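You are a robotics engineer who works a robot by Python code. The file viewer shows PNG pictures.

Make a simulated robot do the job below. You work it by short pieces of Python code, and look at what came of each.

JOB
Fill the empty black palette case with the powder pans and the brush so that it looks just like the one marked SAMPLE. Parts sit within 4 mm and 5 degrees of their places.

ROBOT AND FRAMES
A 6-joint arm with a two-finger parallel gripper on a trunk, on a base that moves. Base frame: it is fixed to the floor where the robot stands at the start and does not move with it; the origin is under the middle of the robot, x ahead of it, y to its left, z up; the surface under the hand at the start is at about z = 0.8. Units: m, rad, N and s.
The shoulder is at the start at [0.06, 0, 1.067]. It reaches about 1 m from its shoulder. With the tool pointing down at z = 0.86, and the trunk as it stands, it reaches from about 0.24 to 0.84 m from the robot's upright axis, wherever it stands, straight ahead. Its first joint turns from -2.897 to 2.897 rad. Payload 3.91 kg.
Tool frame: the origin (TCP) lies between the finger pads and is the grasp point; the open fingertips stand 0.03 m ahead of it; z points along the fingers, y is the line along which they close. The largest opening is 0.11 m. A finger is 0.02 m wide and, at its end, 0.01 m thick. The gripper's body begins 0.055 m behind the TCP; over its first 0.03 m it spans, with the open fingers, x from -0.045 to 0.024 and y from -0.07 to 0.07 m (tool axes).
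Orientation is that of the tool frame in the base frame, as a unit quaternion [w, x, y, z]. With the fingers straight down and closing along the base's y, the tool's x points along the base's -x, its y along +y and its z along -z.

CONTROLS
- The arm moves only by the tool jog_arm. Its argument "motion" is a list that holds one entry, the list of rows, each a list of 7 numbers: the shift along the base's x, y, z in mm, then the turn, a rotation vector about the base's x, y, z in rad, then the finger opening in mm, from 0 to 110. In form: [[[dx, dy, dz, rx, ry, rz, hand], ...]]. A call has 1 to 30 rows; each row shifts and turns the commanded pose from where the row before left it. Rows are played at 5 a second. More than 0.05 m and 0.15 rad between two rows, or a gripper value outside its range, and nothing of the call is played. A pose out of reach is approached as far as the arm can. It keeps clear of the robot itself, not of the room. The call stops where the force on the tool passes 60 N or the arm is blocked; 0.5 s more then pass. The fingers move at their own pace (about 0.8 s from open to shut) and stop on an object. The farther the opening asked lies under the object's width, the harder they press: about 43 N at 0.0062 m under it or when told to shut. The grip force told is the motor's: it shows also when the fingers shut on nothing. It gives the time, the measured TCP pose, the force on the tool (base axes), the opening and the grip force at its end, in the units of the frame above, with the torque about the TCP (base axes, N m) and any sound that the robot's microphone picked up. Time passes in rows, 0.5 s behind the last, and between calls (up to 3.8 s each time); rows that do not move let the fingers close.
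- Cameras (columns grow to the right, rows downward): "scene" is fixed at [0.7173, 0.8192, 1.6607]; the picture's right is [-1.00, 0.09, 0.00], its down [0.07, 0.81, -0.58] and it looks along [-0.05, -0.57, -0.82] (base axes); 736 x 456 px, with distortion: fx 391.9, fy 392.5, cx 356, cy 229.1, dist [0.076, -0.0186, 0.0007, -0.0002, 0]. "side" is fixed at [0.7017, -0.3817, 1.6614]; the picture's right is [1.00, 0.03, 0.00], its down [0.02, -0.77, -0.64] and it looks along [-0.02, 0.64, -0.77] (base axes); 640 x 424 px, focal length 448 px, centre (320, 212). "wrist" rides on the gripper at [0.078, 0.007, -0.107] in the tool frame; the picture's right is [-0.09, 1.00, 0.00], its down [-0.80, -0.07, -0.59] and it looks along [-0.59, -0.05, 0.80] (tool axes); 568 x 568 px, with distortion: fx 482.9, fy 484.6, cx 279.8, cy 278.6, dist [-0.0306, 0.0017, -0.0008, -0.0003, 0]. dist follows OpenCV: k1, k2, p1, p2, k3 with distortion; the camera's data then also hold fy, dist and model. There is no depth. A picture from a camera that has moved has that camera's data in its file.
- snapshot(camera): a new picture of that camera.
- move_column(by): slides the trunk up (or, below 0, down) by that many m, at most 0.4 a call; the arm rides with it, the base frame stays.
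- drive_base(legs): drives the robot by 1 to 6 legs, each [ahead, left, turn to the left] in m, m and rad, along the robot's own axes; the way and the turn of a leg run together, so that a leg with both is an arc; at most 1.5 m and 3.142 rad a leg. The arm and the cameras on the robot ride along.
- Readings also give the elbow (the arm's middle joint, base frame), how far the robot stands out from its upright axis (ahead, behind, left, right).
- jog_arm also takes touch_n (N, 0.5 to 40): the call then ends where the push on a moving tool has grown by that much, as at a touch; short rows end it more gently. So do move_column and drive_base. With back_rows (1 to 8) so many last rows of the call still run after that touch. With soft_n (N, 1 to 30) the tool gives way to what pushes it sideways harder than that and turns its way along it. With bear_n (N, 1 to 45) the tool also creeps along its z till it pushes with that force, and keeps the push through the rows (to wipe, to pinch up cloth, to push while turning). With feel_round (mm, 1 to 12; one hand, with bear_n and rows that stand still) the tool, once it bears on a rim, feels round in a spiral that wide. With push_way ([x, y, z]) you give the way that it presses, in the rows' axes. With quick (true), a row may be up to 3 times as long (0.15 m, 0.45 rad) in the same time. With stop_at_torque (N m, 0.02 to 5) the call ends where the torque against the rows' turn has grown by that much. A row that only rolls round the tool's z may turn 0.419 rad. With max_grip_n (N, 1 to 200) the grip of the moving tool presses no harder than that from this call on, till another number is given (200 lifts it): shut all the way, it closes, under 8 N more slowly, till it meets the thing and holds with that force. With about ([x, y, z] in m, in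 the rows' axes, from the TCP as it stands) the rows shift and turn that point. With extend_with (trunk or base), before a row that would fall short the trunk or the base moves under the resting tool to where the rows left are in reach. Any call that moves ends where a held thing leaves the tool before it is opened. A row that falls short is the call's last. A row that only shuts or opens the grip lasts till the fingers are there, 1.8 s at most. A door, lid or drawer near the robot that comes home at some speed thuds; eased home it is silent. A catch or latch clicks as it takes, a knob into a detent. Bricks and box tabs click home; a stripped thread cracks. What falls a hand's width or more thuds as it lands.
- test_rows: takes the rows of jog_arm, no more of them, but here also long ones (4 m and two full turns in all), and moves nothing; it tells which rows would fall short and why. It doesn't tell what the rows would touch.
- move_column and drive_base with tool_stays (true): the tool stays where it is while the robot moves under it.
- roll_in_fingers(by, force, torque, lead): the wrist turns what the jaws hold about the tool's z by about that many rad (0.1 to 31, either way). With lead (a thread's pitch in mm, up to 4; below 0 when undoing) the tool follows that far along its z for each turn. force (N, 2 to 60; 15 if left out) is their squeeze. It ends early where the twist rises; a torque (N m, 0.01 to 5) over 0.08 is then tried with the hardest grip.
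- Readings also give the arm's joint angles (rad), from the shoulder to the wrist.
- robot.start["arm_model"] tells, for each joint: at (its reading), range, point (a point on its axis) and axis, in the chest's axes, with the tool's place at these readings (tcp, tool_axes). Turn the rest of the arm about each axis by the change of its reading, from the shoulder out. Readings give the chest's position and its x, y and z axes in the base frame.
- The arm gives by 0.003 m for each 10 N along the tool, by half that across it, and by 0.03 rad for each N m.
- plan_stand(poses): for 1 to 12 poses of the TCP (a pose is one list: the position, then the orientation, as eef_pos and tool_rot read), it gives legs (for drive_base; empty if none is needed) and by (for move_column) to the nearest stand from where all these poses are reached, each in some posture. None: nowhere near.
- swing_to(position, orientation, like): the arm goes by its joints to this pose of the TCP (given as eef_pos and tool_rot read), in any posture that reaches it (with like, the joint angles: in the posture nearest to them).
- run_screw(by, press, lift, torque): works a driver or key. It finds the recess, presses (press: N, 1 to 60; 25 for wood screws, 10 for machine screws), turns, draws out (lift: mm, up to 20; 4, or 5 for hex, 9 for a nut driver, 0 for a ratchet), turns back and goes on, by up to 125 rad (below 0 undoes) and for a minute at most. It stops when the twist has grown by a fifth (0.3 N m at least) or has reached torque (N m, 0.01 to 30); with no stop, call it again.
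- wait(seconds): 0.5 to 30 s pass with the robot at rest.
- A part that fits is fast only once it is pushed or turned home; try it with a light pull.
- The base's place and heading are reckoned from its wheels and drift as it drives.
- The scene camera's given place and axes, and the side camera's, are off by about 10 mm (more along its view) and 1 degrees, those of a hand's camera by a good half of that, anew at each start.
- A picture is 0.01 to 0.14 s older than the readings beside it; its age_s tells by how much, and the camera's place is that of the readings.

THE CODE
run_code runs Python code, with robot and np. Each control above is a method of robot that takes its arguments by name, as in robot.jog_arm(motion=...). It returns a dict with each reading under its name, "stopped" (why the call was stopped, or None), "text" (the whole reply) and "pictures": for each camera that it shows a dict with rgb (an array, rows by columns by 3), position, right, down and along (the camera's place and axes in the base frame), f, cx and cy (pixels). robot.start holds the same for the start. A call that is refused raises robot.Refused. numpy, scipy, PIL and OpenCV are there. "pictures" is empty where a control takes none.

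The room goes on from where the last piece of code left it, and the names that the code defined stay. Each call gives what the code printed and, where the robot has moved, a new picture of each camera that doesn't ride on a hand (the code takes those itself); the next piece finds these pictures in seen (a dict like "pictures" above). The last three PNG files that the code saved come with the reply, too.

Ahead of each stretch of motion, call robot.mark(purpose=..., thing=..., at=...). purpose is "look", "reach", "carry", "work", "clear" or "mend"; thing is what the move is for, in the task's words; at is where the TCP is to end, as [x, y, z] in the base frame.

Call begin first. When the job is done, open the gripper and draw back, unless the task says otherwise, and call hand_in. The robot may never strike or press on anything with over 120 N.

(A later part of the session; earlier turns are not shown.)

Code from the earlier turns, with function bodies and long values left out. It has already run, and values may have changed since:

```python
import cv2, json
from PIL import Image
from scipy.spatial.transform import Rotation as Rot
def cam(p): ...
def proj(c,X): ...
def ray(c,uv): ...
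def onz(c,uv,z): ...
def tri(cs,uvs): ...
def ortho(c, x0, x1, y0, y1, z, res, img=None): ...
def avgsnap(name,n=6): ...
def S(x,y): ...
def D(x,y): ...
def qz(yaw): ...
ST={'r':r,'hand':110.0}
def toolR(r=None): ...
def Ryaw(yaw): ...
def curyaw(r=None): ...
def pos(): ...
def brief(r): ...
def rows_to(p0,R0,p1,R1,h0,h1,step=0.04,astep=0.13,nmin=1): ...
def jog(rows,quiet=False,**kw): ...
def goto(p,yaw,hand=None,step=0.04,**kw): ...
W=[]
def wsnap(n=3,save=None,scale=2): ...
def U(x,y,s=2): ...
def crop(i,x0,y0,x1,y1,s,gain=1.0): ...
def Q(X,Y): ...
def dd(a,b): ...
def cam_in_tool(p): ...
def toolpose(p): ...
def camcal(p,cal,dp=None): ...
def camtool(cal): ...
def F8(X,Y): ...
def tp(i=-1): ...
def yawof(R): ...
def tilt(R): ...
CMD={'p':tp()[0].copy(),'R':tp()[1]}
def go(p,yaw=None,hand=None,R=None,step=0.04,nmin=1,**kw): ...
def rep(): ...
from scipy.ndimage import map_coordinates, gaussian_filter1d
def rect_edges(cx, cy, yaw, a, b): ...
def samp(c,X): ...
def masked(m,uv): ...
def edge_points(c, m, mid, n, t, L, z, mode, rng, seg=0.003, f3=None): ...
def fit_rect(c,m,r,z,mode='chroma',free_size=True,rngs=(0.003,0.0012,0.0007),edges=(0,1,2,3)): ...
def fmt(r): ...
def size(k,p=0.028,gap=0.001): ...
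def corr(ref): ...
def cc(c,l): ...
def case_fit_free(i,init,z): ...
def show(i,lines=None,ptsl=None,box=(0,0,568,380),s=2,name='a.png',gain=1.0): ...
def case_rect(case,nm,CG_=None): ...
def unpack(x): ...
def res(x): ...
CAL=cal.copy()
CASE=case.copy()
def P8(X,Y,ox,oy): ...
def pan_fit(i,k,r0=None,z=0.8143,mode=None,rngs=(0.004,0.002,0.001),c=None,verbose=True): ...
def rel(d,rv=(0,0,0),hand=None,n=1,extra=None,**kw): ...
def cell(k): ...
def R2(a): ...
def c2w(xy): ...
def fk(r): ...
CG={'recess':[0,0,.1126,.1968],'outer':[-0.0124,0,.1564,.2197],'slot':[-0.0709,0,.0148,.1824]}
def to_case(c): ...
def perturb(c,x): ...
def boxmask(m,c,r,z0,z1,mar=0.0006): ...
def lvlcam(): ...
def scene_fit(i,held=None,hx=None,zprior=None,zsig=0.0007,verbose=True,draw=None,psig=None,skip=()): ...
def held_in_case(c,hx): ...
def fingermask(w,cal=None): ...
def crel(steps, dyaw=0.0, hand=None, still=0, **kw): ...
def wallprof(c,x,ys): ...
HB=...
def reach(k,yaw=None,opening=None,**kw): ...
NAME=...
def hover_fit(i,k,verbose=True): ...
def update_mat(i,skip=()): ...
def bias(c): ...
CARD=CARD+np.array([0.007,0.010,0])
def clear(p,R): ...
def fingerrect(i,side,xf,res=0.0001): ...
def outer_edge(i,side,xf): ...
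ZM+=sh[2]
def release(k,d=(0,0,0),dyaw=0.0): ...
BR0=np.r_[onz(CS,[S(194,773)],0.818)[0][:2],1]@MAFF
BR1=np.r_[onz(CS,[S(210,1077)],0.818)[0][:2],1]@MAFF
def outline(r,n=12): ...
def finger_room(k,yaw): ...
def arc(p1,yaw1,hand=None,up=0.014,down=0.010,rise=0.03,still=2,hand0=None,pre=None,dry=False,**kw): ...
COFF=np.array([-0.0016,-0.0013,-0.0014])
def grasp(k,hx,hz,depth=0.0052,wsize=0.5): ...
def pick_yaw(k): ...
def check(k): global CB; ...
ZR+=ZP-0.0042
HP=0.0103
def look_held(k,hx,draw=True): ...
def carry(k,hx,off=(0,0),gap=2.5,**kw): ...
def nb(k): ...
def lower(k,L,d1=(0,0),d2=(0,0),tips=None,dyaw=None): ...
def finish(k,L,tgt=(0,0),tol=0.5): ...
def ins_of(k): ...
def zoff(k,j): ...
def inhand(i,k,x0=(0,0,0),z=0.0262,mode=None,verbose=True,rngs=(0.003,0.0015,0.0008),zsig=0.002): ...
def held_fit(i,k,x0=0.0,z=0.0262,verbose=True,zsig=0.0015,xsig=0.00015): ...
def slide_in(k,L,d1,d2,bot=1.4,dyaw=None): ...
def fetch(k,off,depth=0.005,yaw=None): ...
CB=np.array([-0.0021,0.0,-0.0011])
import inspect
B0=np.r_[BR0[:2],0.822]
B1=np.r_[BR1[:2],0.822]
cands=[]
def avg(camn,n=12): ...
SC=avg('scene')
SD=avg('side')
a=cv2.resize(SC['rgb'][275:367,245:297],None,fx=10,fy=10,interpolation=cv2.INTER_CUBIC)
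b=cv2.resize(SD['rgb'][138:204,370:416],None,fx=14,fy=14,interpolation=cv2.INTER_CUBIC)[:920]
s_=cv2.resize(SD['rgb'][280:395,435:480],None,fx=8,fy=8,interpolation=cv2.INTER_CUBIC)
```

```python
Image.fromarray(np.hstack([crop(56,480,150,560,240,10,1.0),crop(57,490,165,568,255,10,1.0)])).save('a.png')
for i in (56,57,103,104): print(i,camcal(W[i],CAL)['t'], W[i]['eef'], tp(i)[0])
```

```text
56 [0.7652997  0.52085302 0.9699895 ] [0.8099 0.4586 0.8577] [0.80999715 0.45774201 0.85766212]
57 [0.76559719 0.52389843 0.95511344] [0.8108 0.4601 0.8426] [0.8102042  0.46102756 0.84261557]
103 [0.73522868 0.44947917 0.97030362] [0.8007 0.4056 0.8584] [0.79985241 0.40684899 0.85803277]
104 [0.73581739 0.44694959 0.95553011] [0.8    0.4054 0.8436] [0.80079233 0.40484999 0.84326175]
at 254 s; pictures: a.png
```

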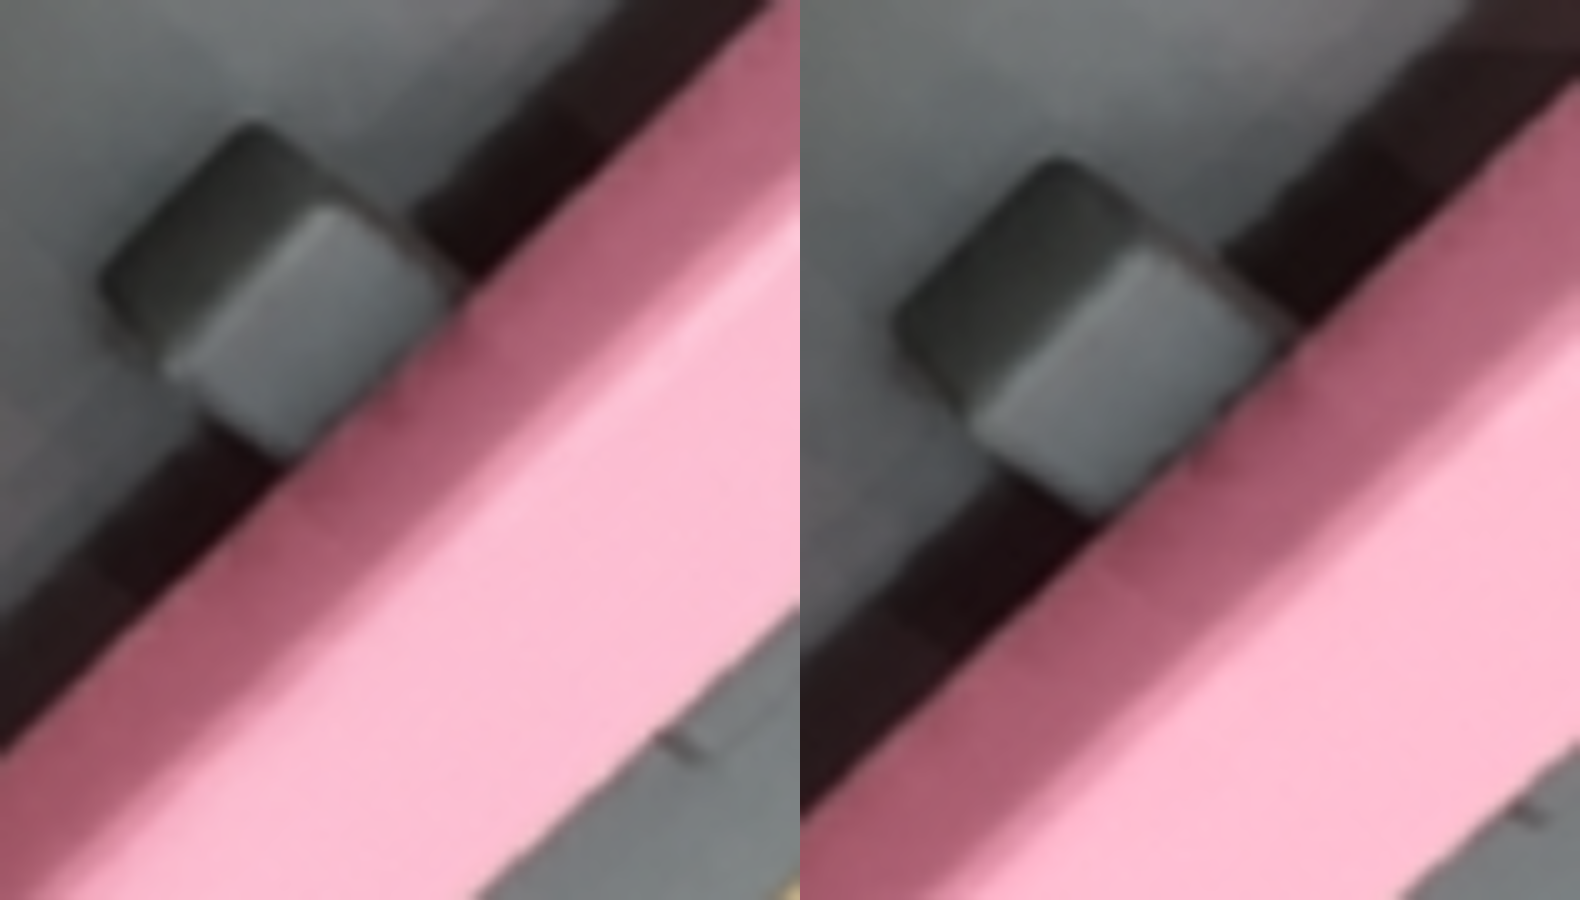

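```python
zm=ZM-HP
def px(o,p,s=10): return np.array(o)+(np.array(p,float)+.5)/s-.5
data={56:dict(o=(480,150),b=[(255,115),(95,288)],t=[(328,195),(160,372)],lo=[(772,0),(0,760)],up=[(800,178),(45,900)],far=[(800,605),(470,900)]),
      57:dict(o=(490,165),b=[(258,148),(88,326)],t=[(345,238),(165,425)],lo=[(780,75),(0,812)],up=[(780,310),(120,900)],far=[(780,742),(603,900)])}
for i,d in data.items():
    c=camcal(W[i],CAL)
    b=onz(c,np.array([px(d['o'],p) for p in d['b']]),zm); print('bar foot',np.round(b,4),np.linalg.norm(b[0]-b[1]))
    hs=np.linspace(0,0.02,201); e=[np.linalg.norm(onz(c,np.array([px(d['o'],p) for p in d['t']]),zm+h)[:,:2]-b[:,:2],axis=1).mean() for h in hs]
    h=hs[np.argmin(e)]; print('bar h',h,min(e))
    lo=onz(c,np.array([px(d['o'],p) for p in d['lo']]),zm+h); t=(lo[0]-lo[1])[:2]; t/=np.linalg.norm(t); n=np.array([t[1],-t[0]])
    print('lo',np.round(lo,4),np.degrees(np.arctan2(t[1],t[0])),'bar end to brush',(lo[0,:2]-b[:,:2].mean(0))@n)
    e=[abs(((onz(c,np.array([px(d['o'],p) for p in d['up']]),zm+h+H)[:,:2]-lo[0,:2])@n).mean()) for H in hs]; H=hs[np.argmin(e)]
    fr=onz(c,np.array([px(d['o'],p) for p in d['far']]),zm+h+H); print('H',H,'W',(fr[:,:2]-lo[0,:2])@n, 'top z',zm+h+H)
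# ends by the fixed cameras
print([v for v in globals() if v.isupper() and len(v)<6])
```

```text
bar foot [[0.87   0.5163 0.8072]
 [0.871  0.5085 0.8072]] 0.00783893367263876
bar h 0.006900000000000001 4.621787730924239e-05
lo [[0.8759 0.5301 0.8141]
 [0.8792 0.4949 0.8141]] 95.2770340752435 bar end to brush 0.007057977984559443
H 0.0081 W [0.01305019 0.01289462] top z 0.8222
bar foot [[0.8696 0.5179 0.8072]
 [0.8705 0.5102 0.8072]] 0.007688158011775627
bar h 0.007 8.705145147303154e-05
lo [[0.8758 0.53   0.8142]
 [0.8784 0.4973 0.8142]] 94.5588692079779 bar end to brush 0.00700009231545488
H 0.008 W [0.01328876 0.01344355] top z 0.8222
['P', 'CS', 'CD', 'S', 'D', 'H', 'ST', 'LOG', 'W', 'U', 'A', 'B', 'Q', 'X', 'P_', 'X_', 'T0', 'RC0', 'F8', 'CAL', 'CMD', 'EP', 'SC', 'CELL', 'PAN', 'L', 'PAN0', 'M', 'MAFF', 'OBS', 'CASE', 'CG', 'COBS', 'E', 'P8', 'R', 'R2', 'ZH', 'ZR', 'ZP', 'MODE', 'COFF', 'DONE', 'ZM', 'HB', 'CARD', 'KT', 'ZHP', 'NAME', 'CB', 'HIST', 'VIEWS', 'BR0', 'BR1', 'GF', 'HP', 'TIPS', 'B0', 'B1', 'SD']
at 254 s; pictures: none, as the robot has not moved
```

```python
import types
used=set()
for n_,f_ in list(globals().items()):
    if isinstance(f_,types.FunctionType):
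        import dis
        def gl(co):
            s={i.argval for i in dis.get_instructions(co) if i.opname=='LOAD_GLOBAL'}
            for k_ in co.co_consts:
                if isinstance(k_,types.CodeType): s|=gl(k_)
            return s
        bad=gl(f_.__code__)&{'H','SC','P','B0','B1','SD','data','px','hs','e','h','t','n','b','lo','fr','d','c','zm','avg','a','s_','m','uv','dep','vis','cands'}
        if bad: print(n_,bad)
X_,res=tri([cam(SC),cam(SD)],[np.array([166.,64]),np.array([549.,187])]); print('sill corner',X_,res)
for nm,(u1,u2) in dict(tip=(px((245,275),(235,82)),px((370,138),(925-520,808),14)),end=(px((245,275),(277,835)),px((370,138),(766-520,124),14)),fer=(px((245,275),(245,259)),px((370,138),(884-520,617),14)),br=(px((245,275),(238,168)),px((370,138),(905-520,718),14))).items():
    print(nm,np.round(onz(cam(SC),u1[None],0.823)[0],4),np.round(onz(cam(SD),u2[None],0.823)[0],4),np.round(tri([cam(SC),cam(SD)],[u1,u2])[0],4))
print(ST['r'].get('joint_angles'), [ (k_,v) for k_,v in ST['r'].items() if 'joint' in k_], [j['range'] for j in robot.start['arm_model']['joints']] if 'joints' in robot.start['arm_model'] else robot.start['arm_model'].keys())
print(HB.min(0),HB.max(0),len(HB),CARD.min(0),CARD.max(0))
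```

```text
sill corner [1.02348711 0.06205811 1.19239373] [array([3.54, 1.6 ]), array([ 4.75, -1.62])]
tip [0.887  0.3689 0.823 ] [0.8782 0.3673 0.823 ] [0.8828 0.3689 0.8221]
end [0.87   0.5467 0.823 ] [0.8621 0.547  0.823 ] [0.866  0.5471 0.8235]
fer [0.8827 0.4147 0.823 ] [0.8746 0.414  0.823 ] [0.8787 0.415  0.8227]
br [0.8853 0.3915 0.823 ] [0.8764 0.389  0.823 ] [0.8812 0.3912 0.8215]
None [('joint angles', [0.62, 1.023, 0.0, 1.286, 0.0, 0.834, -0.445]), ("joints allow a turn about the tool's z of", [3.316, -2.443])] dict_keys(['at', 'range', 'point', 'axis', 'slides', 'tcp', 'tool_axes'])
[-0.052 -0.078 -0.16 ] [0.11  0.078 0.03 ] 96 [ 0.829 -0.106  0.82 ] [0.997 0.15  0.953]
at 254 s; pictures: none, as the robot has not moved
```

```python
BY=np.radians(95.0); bt=np.array([np.cos(BY),np.sin(BY)]); bn=np.array([bt[1],-bt[0]])
BC=np.array([0.8825,0.530])+bt*(0.462-0.530)/bt[1]; print(BC)
lc=lvlcam(); m=fingermask(0.026)
for s,hg in [(0.03,0.07),(0.035,0.08),(0.04,0.09),(0.045,0.10),(0.045,0.11),(0.05,0.12)]:
    # level tool frame: x along +bt
    pts=np.array([[s-0.09,0,-0.03-hg],[s+0.09,0,-0.03-hg]]); uv=proj(lc,pts)
    print(s,hg,np.round(uv),[m[int(np.clip(v,0,567)),int(u)] for u,v in uv])
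pl=np.r_[BC-bt*0.045,0.823+0.03+0.11]-COFF
rows=arc(pl,BY,hand=26,down=0.0,rise=0.02,dry=True)
print(np.round(np.array(rows),2))
```

```text
[0.88844923 0.462     ]
0.03 0.07 [[258. -20.]
 [293. 331.]] [np.uint8(1), np.uint8(1)]
0.035 0.08 [[260.  -8.]
 [293. 326.]] [np.uint8(1), np.uint8(0)]
0.04 0.09 [[262.   3.]
 [294. 321.]] [np.uint8(1), np.uint8(0)]
0.045 0.1 [[264.  12.]
 [294. 317.]] [np.uint8(0), np.uint8(0)]
0.045 0.11 [[265.   9.]
 [293. 307.]] [np.uint8(0), np.uint8(0)]
0.05 0.12 [[267.  18.]
 [294. 304.]] [np.uint8(0), np.uint8(0)]
lam 0.0 0 clear 0.032 18 every row is in reach
[[ 0.657 -0.048  0.864]
 [ 0.66  -0.04   0.882]
 [ 0.672 -0.018  0.906]
 [ 0.688  0.014  0.925]
 [ 0.706  0.049  0.939]
 [ 0.724  0.085  0.95 ]
 [ 0.743  0.122  0.957]
 [ 0.762  0.158  0.963]
 [ 0.78   0.195  0.968]
 [ 0.799  0.232  0.971]
 [ 0.818  0.269  0.973]
 [ 0.837  0.306  0.974]
 [ 0.855  0.343  0.974]
 [ 0.874  0.38   0.972]
 [ 0.888  0.406  0.969]
 [ 0.894  0.418  0.964]]
[[ 0.    0.   14.    0.    0.    0.   33.  ]
 [ 3.61  7.09 17.33  0.    0.    0.06 33.  ]
 [11.38 22.37 24.28  0.    0.    0.12 26.  ]
 [16.58 32.59 19.49  0.    0.    0.14 26.  ]
 [17.74 34.87 13.78  0.    0.    0.14 26.  ]
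 [18.23 35.84 10.27  0.    0.    0.14 26.  ]
 [18.48 36.32  7.84  0.    0.    0.14 26.  ]
 [18.62 36.6   6.01  0.    0.    0.14 26.  ]
 [18.71 36.77  4.53  0.    0.    0.14 26.  ]
 [18.76 36.88  3.26  0.    0.    0.14 26.  ]
 [18.79 36.94  2.1   0.    0.    0.14 26.  ]
 [18.81 36.98  0.96  0.    0.    0.14 26.  ]
 [18.82 36.99 -0.29  0.    0.    0.14 26.  ]
 [18.8  36.95 -1.98  0.    0.    0.14 26.  ]
 [13.35 26.24 -3.43  0.    0.    0.1  26.  ]
 [ 6.42 12.62 -4.16  0.    0.    0.05 26.  ]
 [ 0.    0.    0.    0.    0.    0.   26.  ]
 [ 0.    0.    0.    0.    0.    0.   26.  ]]
at 254 s; pictures: scene, side
```

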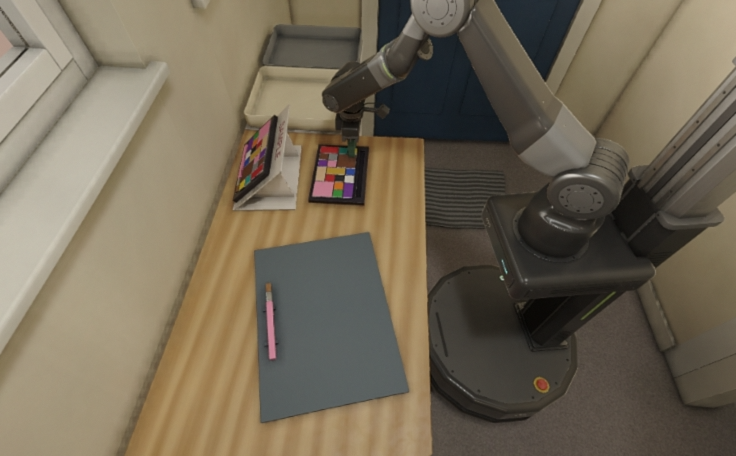

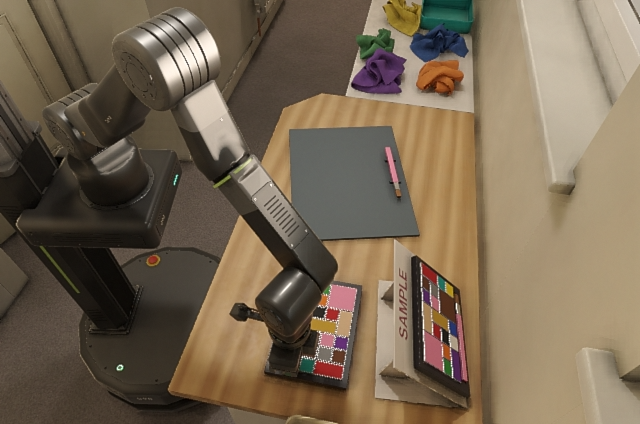

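```python
k='brush'; NAME[k]='brush'
pl=np.r_[BC-bt*0.047,0.823+0.03+0.105]-COFF
robot.mark(purpose="reach",thing="brush",at=[float(BC[0]),float(BC[1]),0.849])
arc(pl,BY,hand=26,down=0.0,rise=0.02)
iL=wsnap(n=6); rep()
Image.fromarray(crop(iL,150,0,420,345,4,1.0)).save('w1.png')
```

```text
t 258.5 pos [0.8926, 0.4146, 0.957] yaw 94.94 rot [0.004, 0.737, -0.676, 0.002] F [0.1, -0.4, 0.0] T [0.02, 0.0, -0.02] w 0.0268 gf 0.1 stop None
    ['mean force: [0.22, 0.15, -0.12]']
tool [0.8921 0.4146 0.9563] yaw 94.82 tilt [-0.29  0.02] | minus cmd [-2.05 -1.83 -3.11] [-0.29  0.02 -0.18] | eef-tool [ 0.5  -0.05  0.71]
at 259 s; pictures: scene, side, w1.png
```

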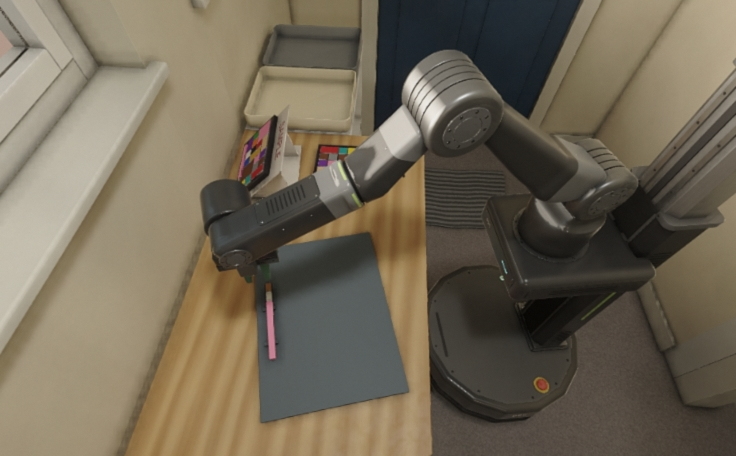

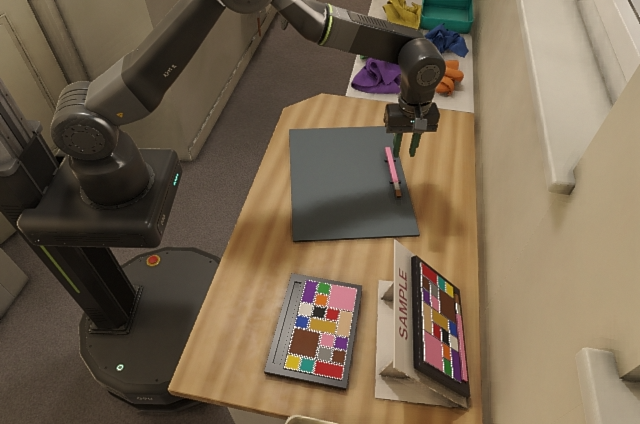

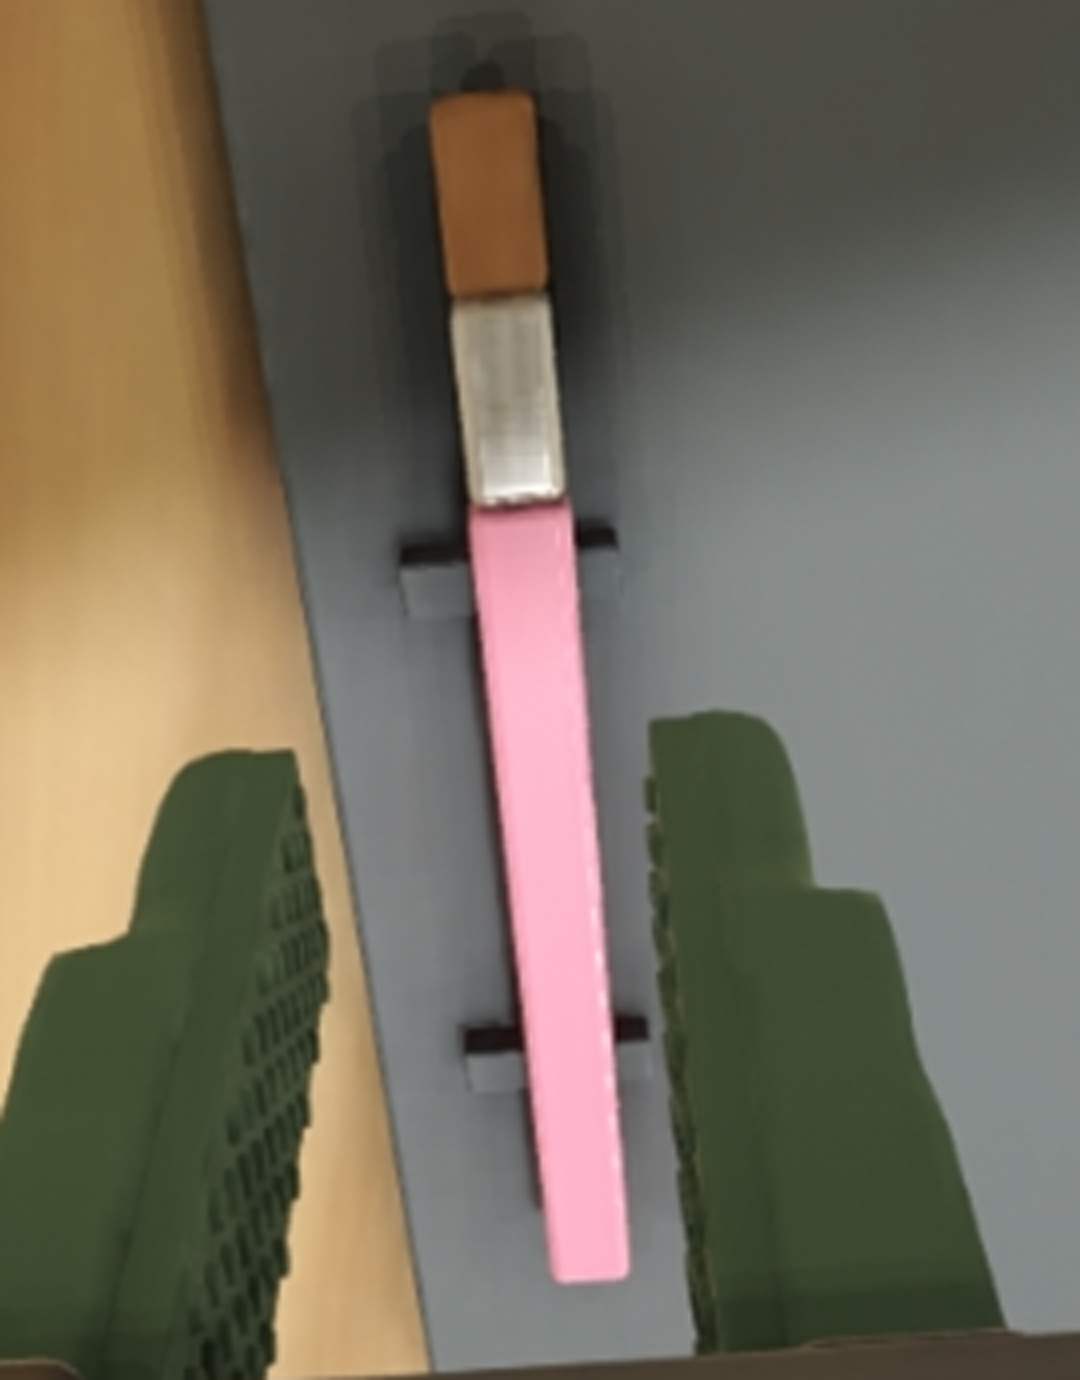

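```python
def prof(c,p0,dirn,tang,offs,z,hw=0.003):
    Pp=p0+dirn*offs[:,None,None]+tang*np.linspace(-hw,hw,13)[None,:,None]
    V,uv=samp(c,np.concatenate([Pp,np.full(Pp.shape[:-1]+(1,),z)],-1)); return V.mean(1)
def step(offs,sig,lo,hi,sign):
    g=sign*gaussian_filter1d(sig,3,order=1,mode='nearest'); ok=(offs>=lo)&(offs<=hi); j=np.argmax(np.where(ok,g,-1e9)); a=j;b=j
    while a>0 and g[a-1]>0.5*g[j]: a-=1
    while b<len(g)-1 and g[b+1]>0.5*g[j]: b+=1
    w=g[a:b+1]-0.5*g[j]; return (offs[a:b+1]*w).sum()/w.sum()
c=camcal(W[iL],CAL); ZB=0.8228
offs=np.arange(-0.012,0.012,0.00005); res=[]
for s in np.r_[-0.083,-0.075,-0.06,-0.052,np.arange(-0.04,0.088,0.008)]:
    V=prof(c,BC+bt*s,bn,bt,offs,ZB); sig=V[:,0]
    res.append((s,step(offs,sig,-0.011,-0.002,1),step(offs,sig,0.002,0.011,-1)))
res=np.array(res); print(np.round(np.c_[res,res[:,2]-res[:,1]]*1e3,2))
pf=np.polyfit(res[4:,0],res[4:,1:].mean(1),1); print('dyaw',np.degrees(-pf[0]),'lat',pf[1]*1e3)
offs=np.arange(-0.1,0.1,0.00005); V=prof(c,BC+bn*pf[1],bt,bn,offs,ZB)
s_tip=step(offs,V[:,0],-0.098,-0.08,1); s_br=step(offs,V[:,2],-0.075,-0.06,1); s_fe=step(offs,V[:,0]-V[:,1],-0.055,-0.035,1); s_end=step(offs,V[:,0],0.08,0.098,-1)
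print(np.round(np.array([s_tip,s_br,s_fe,s_end,s_end-s_tip,(s_end+s_tip)/2])*1e3,2))
print(np.round(np.c_[offs*1e3,V][(offs>s_fe-0.003)&(offs<s_fe+0.003)][::6],1))
# bars for a check on the height
for nm,pp in dict(barA_foot=[(398,545),(618,526)],barB_foot=[(462,1025),(648,1013)]).items():
    q=onz(c,np.array([px((150,0),p,4) for p in pp]),zm); print(nm,np.round(q,4),np.linalg.norm(q[0]-q[1]),(q[:,:2]-BC)@bt)
SD=avg('side'); Image.fromarray(cv2.resize(SD['rgb'][245:405,255:480],None,fx=6,fy=6,interpolation=cv2.INTER_CUBIC)).save('a.png')
```

```text
[[-83.    -8.4    3.62  12.02]
 [-75.    -8.43   3.64  12.07]
 [-60.    -8.43   3.81  12.24]
 [-52.    -8.48   3.75  12.23]
 [-40.    -8.94   4.03  12.98]
 [-32.    -9.02   4.3   13.32]
 [-24.    -8.93   4.25  13.18]
 [-16.    -8.95   4.26  13.21]
 [ -8.    -8.9    4.32  13.22]
 [  0.    -8.86   4.31  13.17]
 [  8.    -9.01   4.26  13.26]
 [ 16.    -9.04   4.3   13.33]
 [ 24.    -8.93   4.31  13.24]
 [ 32.    -8.91   4.28  13.19]
 [ 40.    -9.05   4.29  13.34]
 [ 48.    -8.93   4.22  13.15]
 [ 56.    -8.91   4.31  13.22]
 [ 64.    -8.98   4.29  13.27]
 [ 72.    -8.97   4.22  13.2 ]
 [ 80.    -8.94   4.15  13.09]]
dyaw -0.0027900538300523543 lat -2.3503878615868596
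[-88.09 -65.1  -40.16  91.96 180.05   1.94]
[[-43.2 219.  215.3 207.4]
 [-42.9 229.3 225.6 218. ]
 [-42.6 239.9 235.8 228.3]
 [-42.3 244.6 239.9 231.9]
 [-42.  236.5 230.1 221.1]
 [-41.7 211.9 201.6 191.4]
 [-41.4 187.7 172.9 162.2]
 [-41.1 164.6 144.5 134.2]
 [-40.8 143.2 116.5 107.9]
 [-40.5 121.   86.5  81.1]
 [-40.2 110.3  66.8  65.6]
 [-39.9 116.3  63.5  66.5]
 [-39.6 134.2  73.1  80. ]
 [-39.3 157.6  89.7  99.6]
 [-39.  179.  106.3 118.5]
 [-38.7 193.5 118.1 131.6]
 [-38.4 204.9 128.5 142.5]
 [-38.1 216.3 139.8 154. ]
 [-37.8 224.7 148.5 162.9]
 [-37.5 228.7 153.  167.4]]
barA_foot [[0.9064 0.4325 0.8072]
 [0.876  0.43   0.8072]] 0.030518591424851575 [-0.03090365 -0.03077353]
barB_foot [[0.8994 0.5121 0.8072]
 [0.8692 0.5099 0.8072]] 0.03025061281747809 [0.04898358 0.04941494]
at 259 s; pictures: a.png
```

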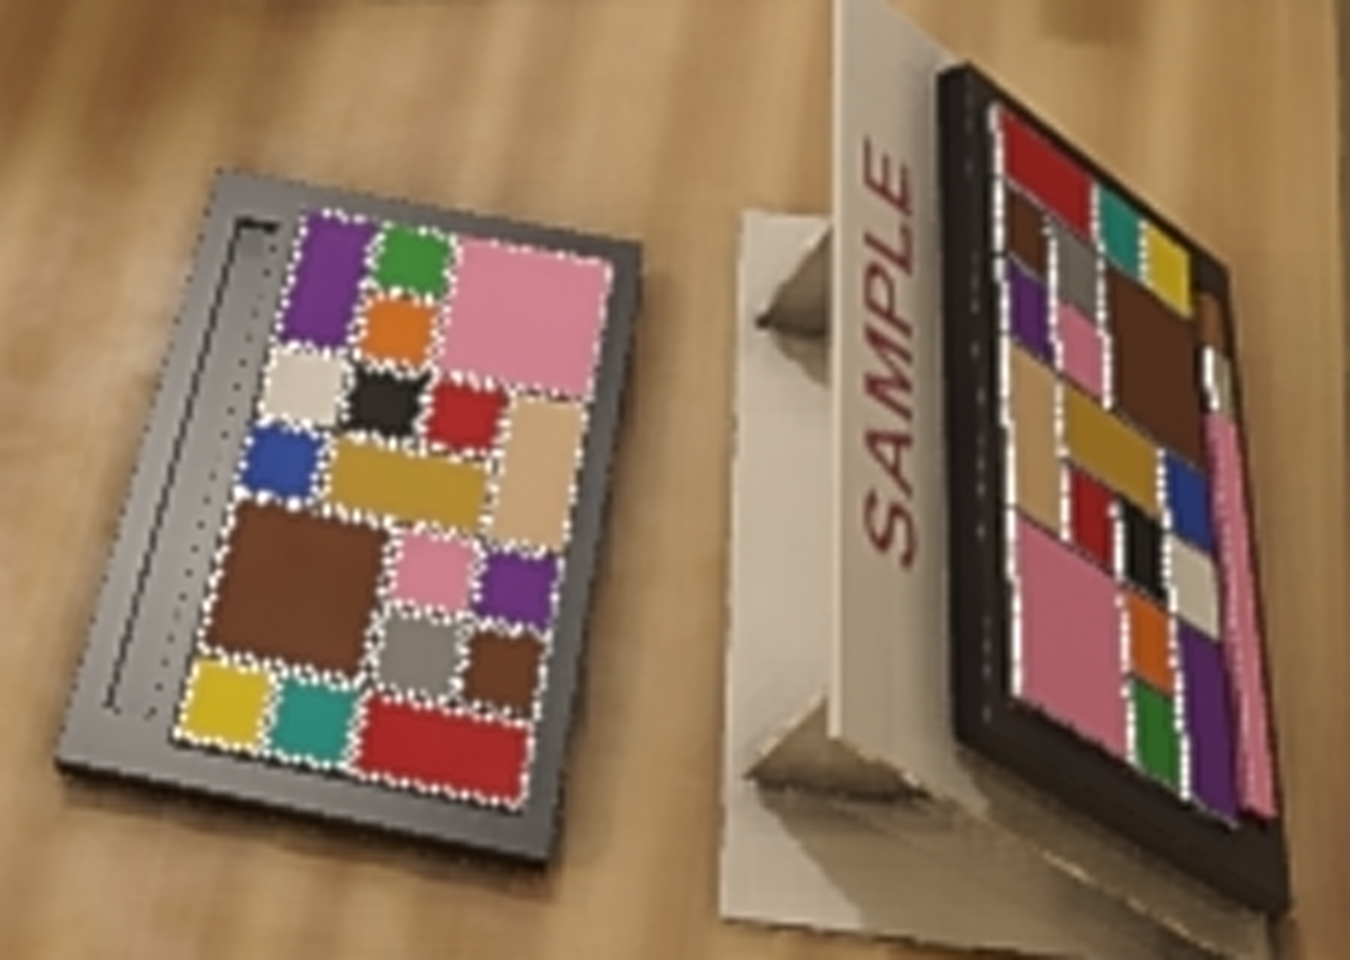

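```python
BC2=BC+bn*pf[1]+bt*(s_end+s_tip)/2; FE=(s_end+s_tip)/2-s_fe; GO=0.005
ph=np.r_[BC2+bt*GO,0.8235+0.03+0.010]-np.array([-0.0017,-0.0015,-0.002])
d=(ph-CMD['p'])*1e3; print(d)
fx=np.diff([0,0.17,0.52,0.82,0.97,1,1]); fz=np.diff([0,0.09,0.32,0.6,0.82,0.95,1])
rows=[[d[0]*a,d[1]*a,d[2]*b,0,0,0,22] for a,b in zip(fx,fz)]+[[0,0,0,0,0,0,22]]*2
print(robot.test_rows(motion=[[[float(v) for v in r] for r in rows]])['text'])
jog(rows); CMD['p']=ph
iH=wsnap(n=5,save='w1.png'); rep()
```

```text
[ -6.94221515  53.7252111  -93.9       ]
every row is in reach
t 260.2 pos [0.885, 0.4689, 0.8645] yaw 95.43 rot [0.003, 0.74, -0.673, 0.001] F [-0.2, -0.1, 0.1] T [0.0, 0.02, 0.0] w 0.0224 gf 0.0 stop None
    ['mean force: [-0.11, -0.33, 0.12]']
tool [0.8865 0.4703 0.8644] yaw 95.42 tilt [-0.32  0.16] | minus cmd [-0.69  0.09 -1.14] [-0.32  0.16  0.42] | eef-tool [-1.51 -1.39  0.14]
at 260 s; pictures: scene, side, w1.png
```

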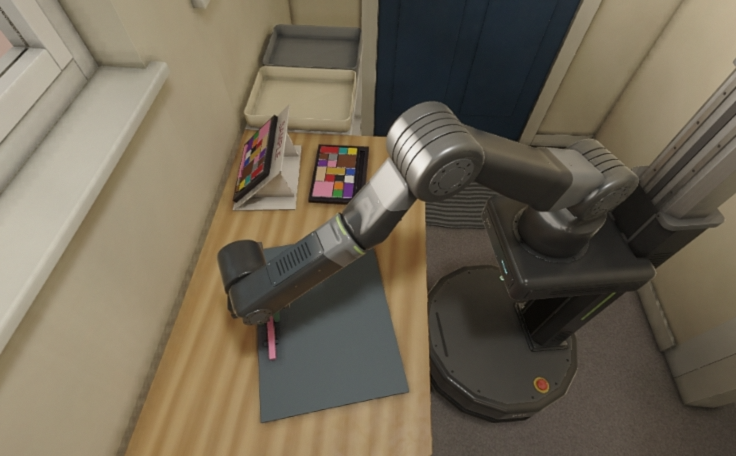

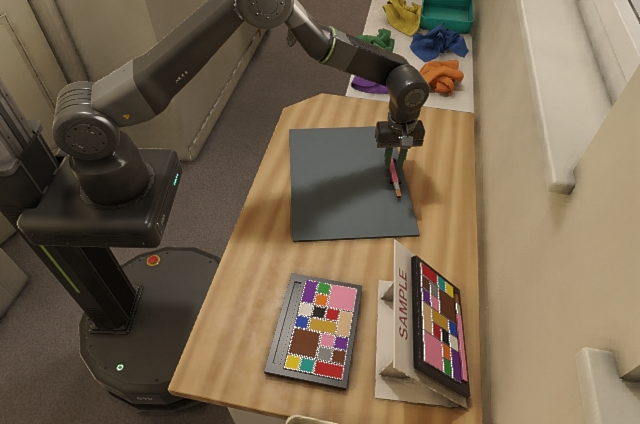

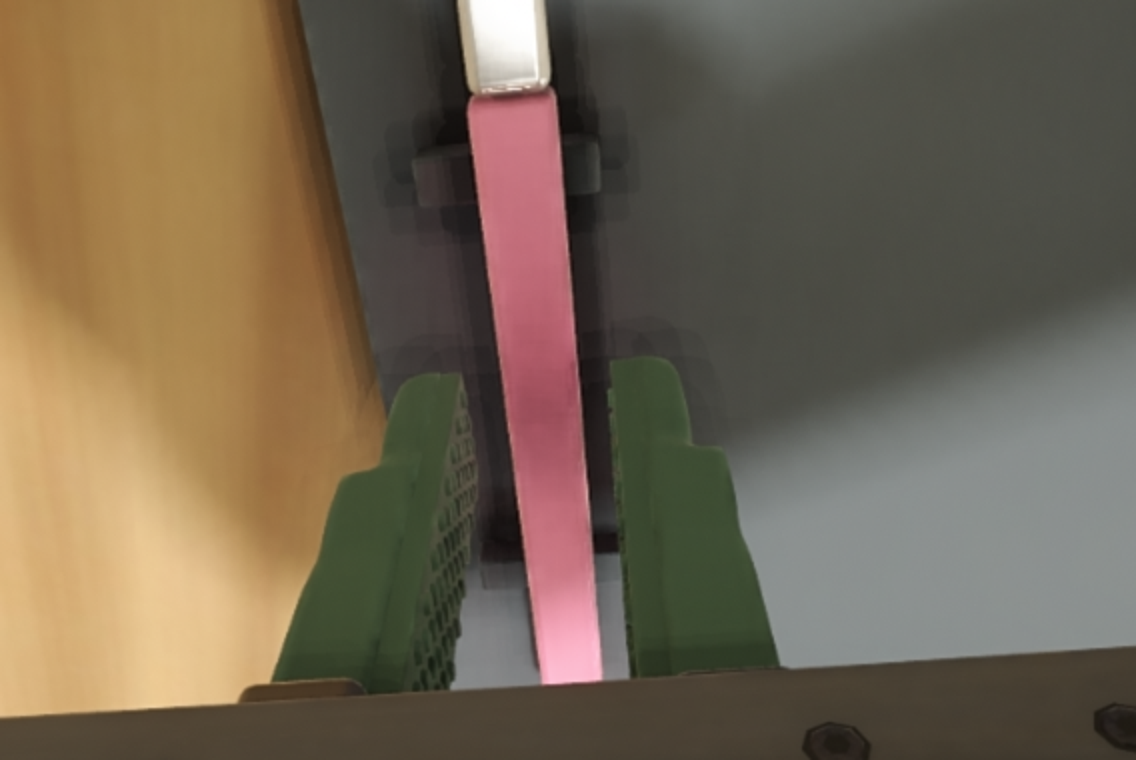

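```python
ex=np.array([1.,0]); ey=np.array([0,1.])
def brush_fit(i,z,ss=None,y0=0.0,verbose=True,fe0=-0.047):
    c=dict(lvlcam()); c['rgb']=W[i]['rgb']
    for k_,v in camcal(W[i],CAL).items():
        if k_ not in ('t','R','tp','tR'): c[k_]=v
    offs=np.arange(-0.011,0.011,0.00005); res=[]
    for s in (np.arange(-0.042,0.045,0.004) if ss is None else ss):
        V=prof(c,np.array([s,y0]),ey,ex,offs,z,hw=0.002); sig=V[:,0]-V[:,1]*0.6
        res.append((s,step(offs,sig,-0.0095,-0.0035,1),step(offs,sig,0.0035,0.0095,-1)))
    res=np.array(res); wd=res[:,2]-res[:,1]; ok=np.abs(wd-np.median(wd))<0.0003
    pf=np.polyfit(res[ok,0],res[ok,1:].mean(1),1); rr=res[ok,1:].mean(1)-np.polyval(pf,res[ok,0])
    o=np.arange(-0.008,0.008,0.00005); V=prof(c,np.array([fe0,np.polyval(pf,fe0)]),ex,ey,o,z)
    fe=fe0+step(o,V[:,0]-V[:,1],-0.006,0.006,1)
    if verbose: print('brush: y %.2f yaw %.2f width %.2f (n %d, res %.2f) ferrule x %.2f'%(pf[1]*1e3,np.degrees(pf[0]),np.median(wd[ok])*1e3,ok.sum(),rr.std()*1e3,fe*1e3))
    return dict(y=pf[1],yaw=pf[0],w=np.median(wd[ok]),fe=fe,res=res,c=c)
for z in (-0.040,-0.041,-0.042): bf=brush_fit(iH,z)
print(np.round((bf['res'][:,2]-bf['res'][:,1])*1e3,2))
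# oblique profiles
for i in (56,57,103):
    c=camcal(W[i],CAL); s0={56:0.035,57:0.035,103:0.0}[i]; offs=np.arange(-0.016,0.03,0.00005)
    V=prof(c,BC2+bt*s0,bn,bt,offs,zm+0.007,hw=0.004); sig=V[:,0]-V[:,1]
    a=step(offs,sig,-0.012,0,1); b=step(offs,sig,0.008,0.022,-1); up=step(offs,V[:,1],a+0.003,b-0.003,1)
    hc=c['t'][2]-zm-0.007; xc=(c['t'][:2]-BC2)@bn
    out=[]
    for r_ in (0.0005,0.001,0.0015,0.002):
        t1=(a-xc)/hc; t2=(b-xc)/hc
        x0=a-r_*(1+t1-np.hypot(1,t1))
        Hh=(b+r_*(1+t2-np.hypot(1,t2))-x0-0.013)/t2; out.append(Hh)
    print(i,np.round(np.array([a,up,b])*1e3,2),'H for r=.5,1,1.5,2',np.round(np.array(out)*1e3,2))
Image.fromarray(crop(iH,215,20,300,70,14,1.2)).save('a.png')
```

```text
brush: y -0.18 yaw -0.35 width 13.31 (n 22, res 0.02) ferrule x -47.77
brush: y -0.25 yaw -0.35 width 13.39 (n 22, res 0.02) ferrule x -47.58
brush: y -0.31 yaw -0.35 width 13.49 (n 22, res 0.02) ferrule x -47.38
[13.5  13.46 13.44 13.45 13.44 13.49 13.46 13.45 13.46 13.47 13.49 13.55 13.59 13.48 13.46 13.52 13.61 13.59 13.55 13.56 13.51 13.49]
56 [-4.12  1.92 15.62] H for r=.5,1,1.5,2 [ 8.64  9.24  9.85 10.46]
57 [-4.23  2.43 16.21] H for r=.5,1,1.5,2 [ 8.59  9.17  9.75 10.33]
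103 [-3.95  4.16 17.82] H for r=.5,1,1.5,2 [ 8.63  9.18  9.72 10.26]
at 260 s; pictures: a.png
```

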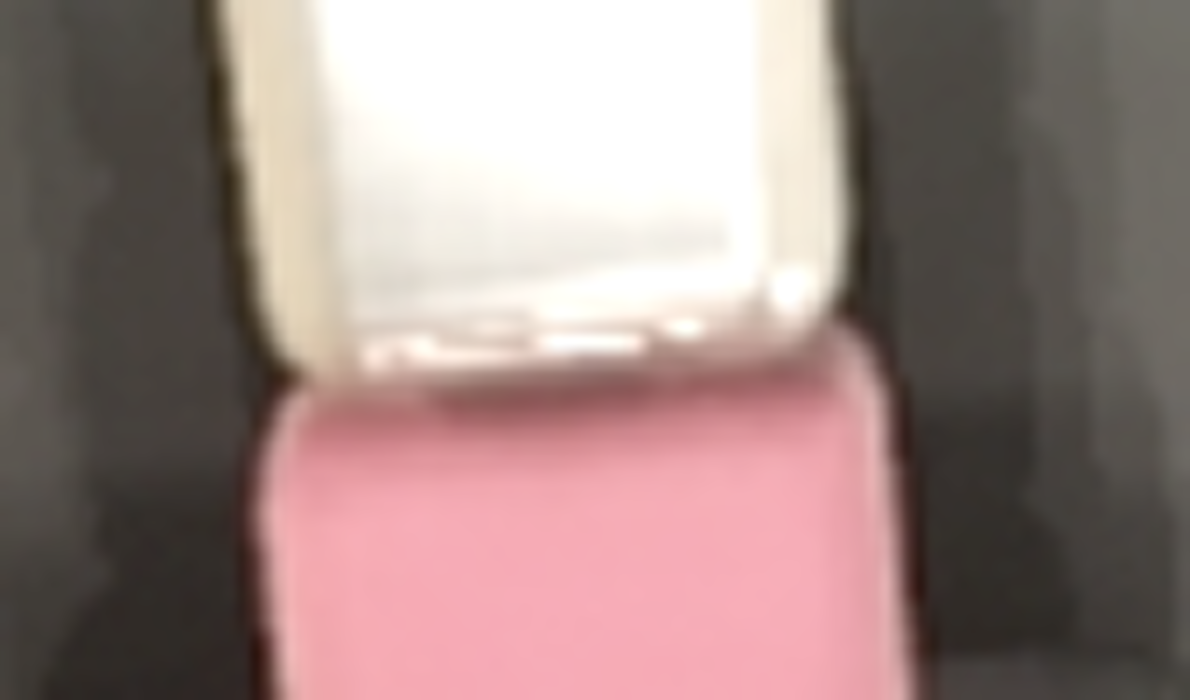

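```python
bf=brush_fit(iH,-0.041); yw=yawof(CMD['R']); dxy=R2(yw)@np.array([0,bf['y']])*1e3; dz=-15.1
rows=[[dxy[0],dxy[1],dz*0.45,0,0,bf['yaw'],22],[0,0,dz*0.35,0,0,0,22],[0,0,dz*0.2,0,0,0,22],[0,0,0,0,0,0,22],[0,0,0,0,0,0,0]]
jog(rows,max_grip_n=16); CMD['p']=CMD['p']+np.r_[dxy,dz]/1000; CMD['R']=Rot.from_euler('z',bf['yaw'])*CMD['R']
iG=wsnap(n=5,save='w1.png'); rep()
bg=brush_fit(iG,-0.026,ss=np.r_[np.arange(-0.042,-0.014,0.003),np.arange(0.016,0.036,0.003)])
print(np.round(bg['res']*1e3,2))
```

```text
brush: y -0.25 yaw -0.35 width 13.39 (n 22, res 0.02) ferrule x -47.58
t 262.4 pos [0.8873, 0.47, 0.8487] yaw 94.94 rot [0.005, 0.737, -0.676, -0.001] F [0.1, 0.7, -0.4] T [0.05, -0.02, -0.02] w 0.0123 gf 13.8 stop None
    ['mean force: [-0.06, 0.23, -0.11]']
tool [0.8858 0.47   0.8488] yaw 94.89 tilt [-0.35  0.39] | minus cmd [-1.65 -0.19 -1.59] [-0.35  0.39  0.25] | eef-tool [ 1.5  -0.04 -0.11]
brush: y -0.04 yaw -0.21 width 13.44 (n 10, res 0.01) ferrule x -47.65
[[-42.    -6.6    6.84]
 [-39.    -6.6    6.82]
 [-36.    -6.64   6.79]
 [-33.    -6.64   6.78]
 [-30.    -6.64   6.8 ]
 [-27.    -6.67   6.79]
 [-24.    -6.68   6.77]
 [-21.    -6.66   6.76]
 [-18.    -6.69   6.75]
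 [-15.    -6.71   6.72]
 [ 16.    -6.81   4.96]
 [ 19.    -6.84   4.59]
 [ 22.    -6.89   4.65]
 [ 25.    -6.93   4.4 ]
 [ 28.    -6.92   4.08]
 [ 31.    -6.9    4.1 ]
 [ 34.    -6.91   3.95]]
at 262 s; pictures: scene, side, w1.png
```

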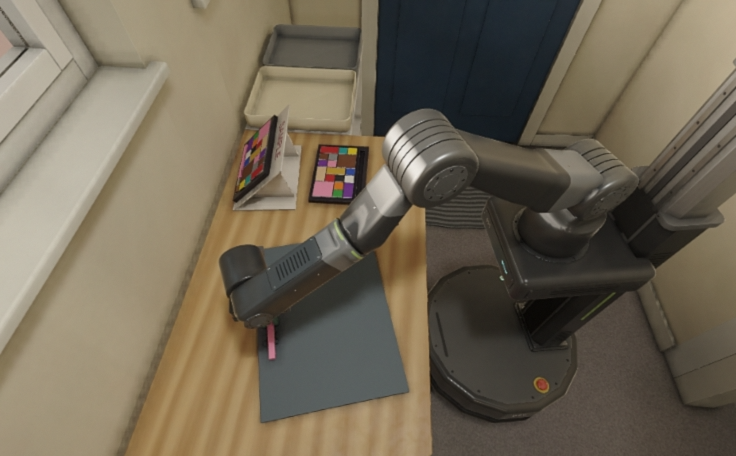

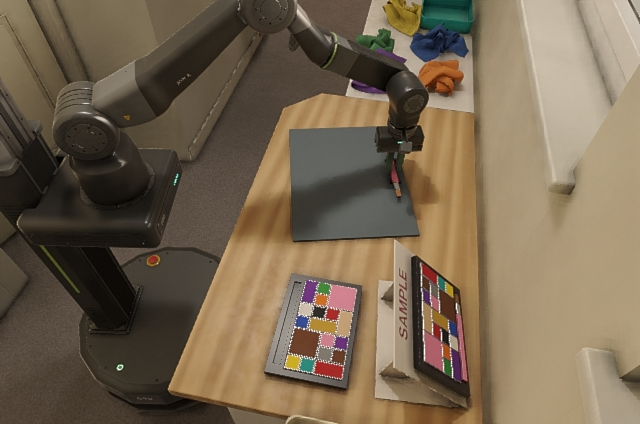

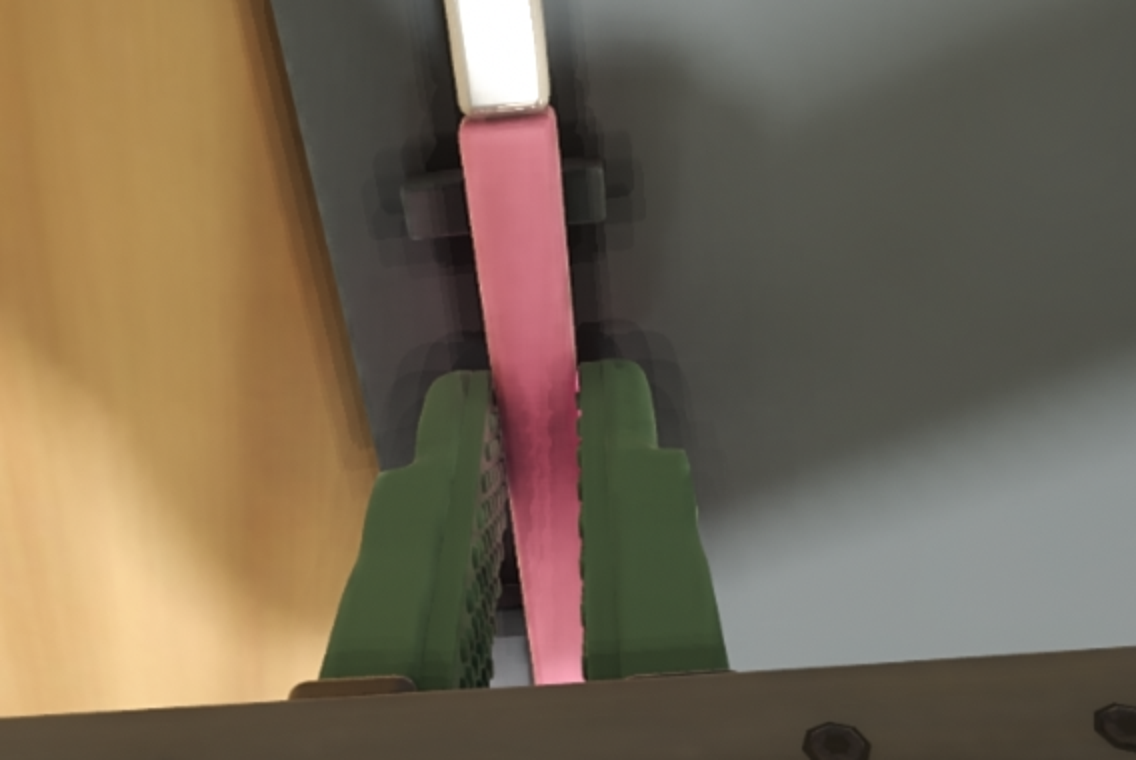

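```python
HB0=HB.copy()
HB=np.vstack([HB0,[[x,y,z] for x in np.linspace(-0.086,0.097,14) for y in(-0.007,0.007) for z in(0.025,0.036)]])
src=inspect.getsource(arc).replace('def arc(','def arc2(').replace('/0.046','/0.036').replace('need=min(0.028','need=min(0.04').replace('/2.6','/3.4').replace('/2.8','/3.4')
exec(src)
print(CG)
SL=np.array(CG['slot'][:2]); ZT=-0.0256; HBR=0.009
bc=np.array([-0.0054,0.0])
tgt=np.r_[c2w(SL-R2(np.pi/2)@bc),ZR+0.007+HBR-ZT]-CB; ytg=CASE[2]+np.pi/2+np.radians(0.23-0.15)
print(tgt,np.degrees(ytg),CB)
sv=CMD['p'].copy(); CMD['p']=sv+[0,0,0.004]
rows=arc2(tgt,ytg,down=0.014,pre=[[0,0,4,0,0,0,0]],up=0.010,rise=0.035,dry=True); CMD['p']=sv
print(np.round(np.array(rows),2))
```

```text
{'recess': [0, 0, 0.1126, 0.1968], 'outer': [-0.0124, 0, 0.1564, 0.2197], 'slot': [-0.0709, 0, 0.0148, 0.1824]}
[0.64262632 0.04460601 0.85712897] 80.2002985368349 [-0.00199419 -0.00008742 -0.00072897]
lam 0.0 0 clear 0.041 23 every row is in reach
[[0.887 0.47  0.864]
 [0.883 0.462 0.871]
 [0.872 0.444 0.879]
 [0.857 0.417 0.885]
 [0.84  0.388 0.889]
 [0.823 0.358 0.892]
 [0.806 0.329 0.894]
 [0.789 0.3   0.896]
 [0.772 0.27  0.896]
 [0.755 0.241 0.897]
 [0.739 0.211 0.896]
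 [0.722 0.182 0.895]
 [0.705 0.152 0.894]
 [0.688 0.123 0.891]
 [0.671 0.094 0.888]
 [0.656 0.068 0.882]
 [0.647 0.052 0.877]
 [0.643 0.045 0.871]]
[[  0.     0.     4.     0.     0.     0.     0.  ]
 [  0.     0.    10.     0.     0.     0.     0.  ]
 [ -4.75  -8.25   7.08   0.     0.    -0.01   0.  ]
 [-10.34 -17.98   7.12   0.     0.    -0.01   0.  ]
 [-15.62 -27.16   6.2    0.     0.    -0.02   0.  ]
 [-16.79 -29.18   4.32   0.     0.    -0.02   0.  ]
 [-16.86 -29.31   3.     0.     0.    -0.02   0.  ]
 [-16.89 -29.37   2.1    0.     0.    -0.02   0.  ]
 [-16.91 -29.4    1.38   0.     0.    -0.02   0.  ]
 [-16.92 -29.42   0.77   0.     0.    -0.02   0.  ]
 [-16.93 -29.43   0.21   0.     0.    -0.02   0.  ]
 [-16.93 -29.42  -0.35   0.     0.    -0.02   0.  ]
 [-16.92 -29.41  -0.94   0.     0.    -0.02   0.  ]
 [-16.91 -29.39  -1.61   0.     0.    -0.02   0.  ]
 [-16.88 -29.35  -2.47   0.     0.    -0.02   0.  ]
 [-16.82 -29.25  -3.71   0.     0.    -0.02   0.  ]
 [-14.71 -25.57  -5.14   0.     0.    -0.02   0.  ]
 [ -9.51 -16.53  -5.83   0.     0.    -0.01   0.  ]
 [ -4.14  -7.19  -5.42   0.     0.    -0.01   0.  ]
 [  0.     0.    -9.8    0.     0.     0.     0.  ]
 [  0.     0.    -4.2    0.     0.     0.     0.  ]
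 [  0.     0.     0.     0.     0.     0.     0.  ]
 [  0.     0.     0.     0.     0.     0.     0.  ]]
at 262 s; pictures: scene, side
```

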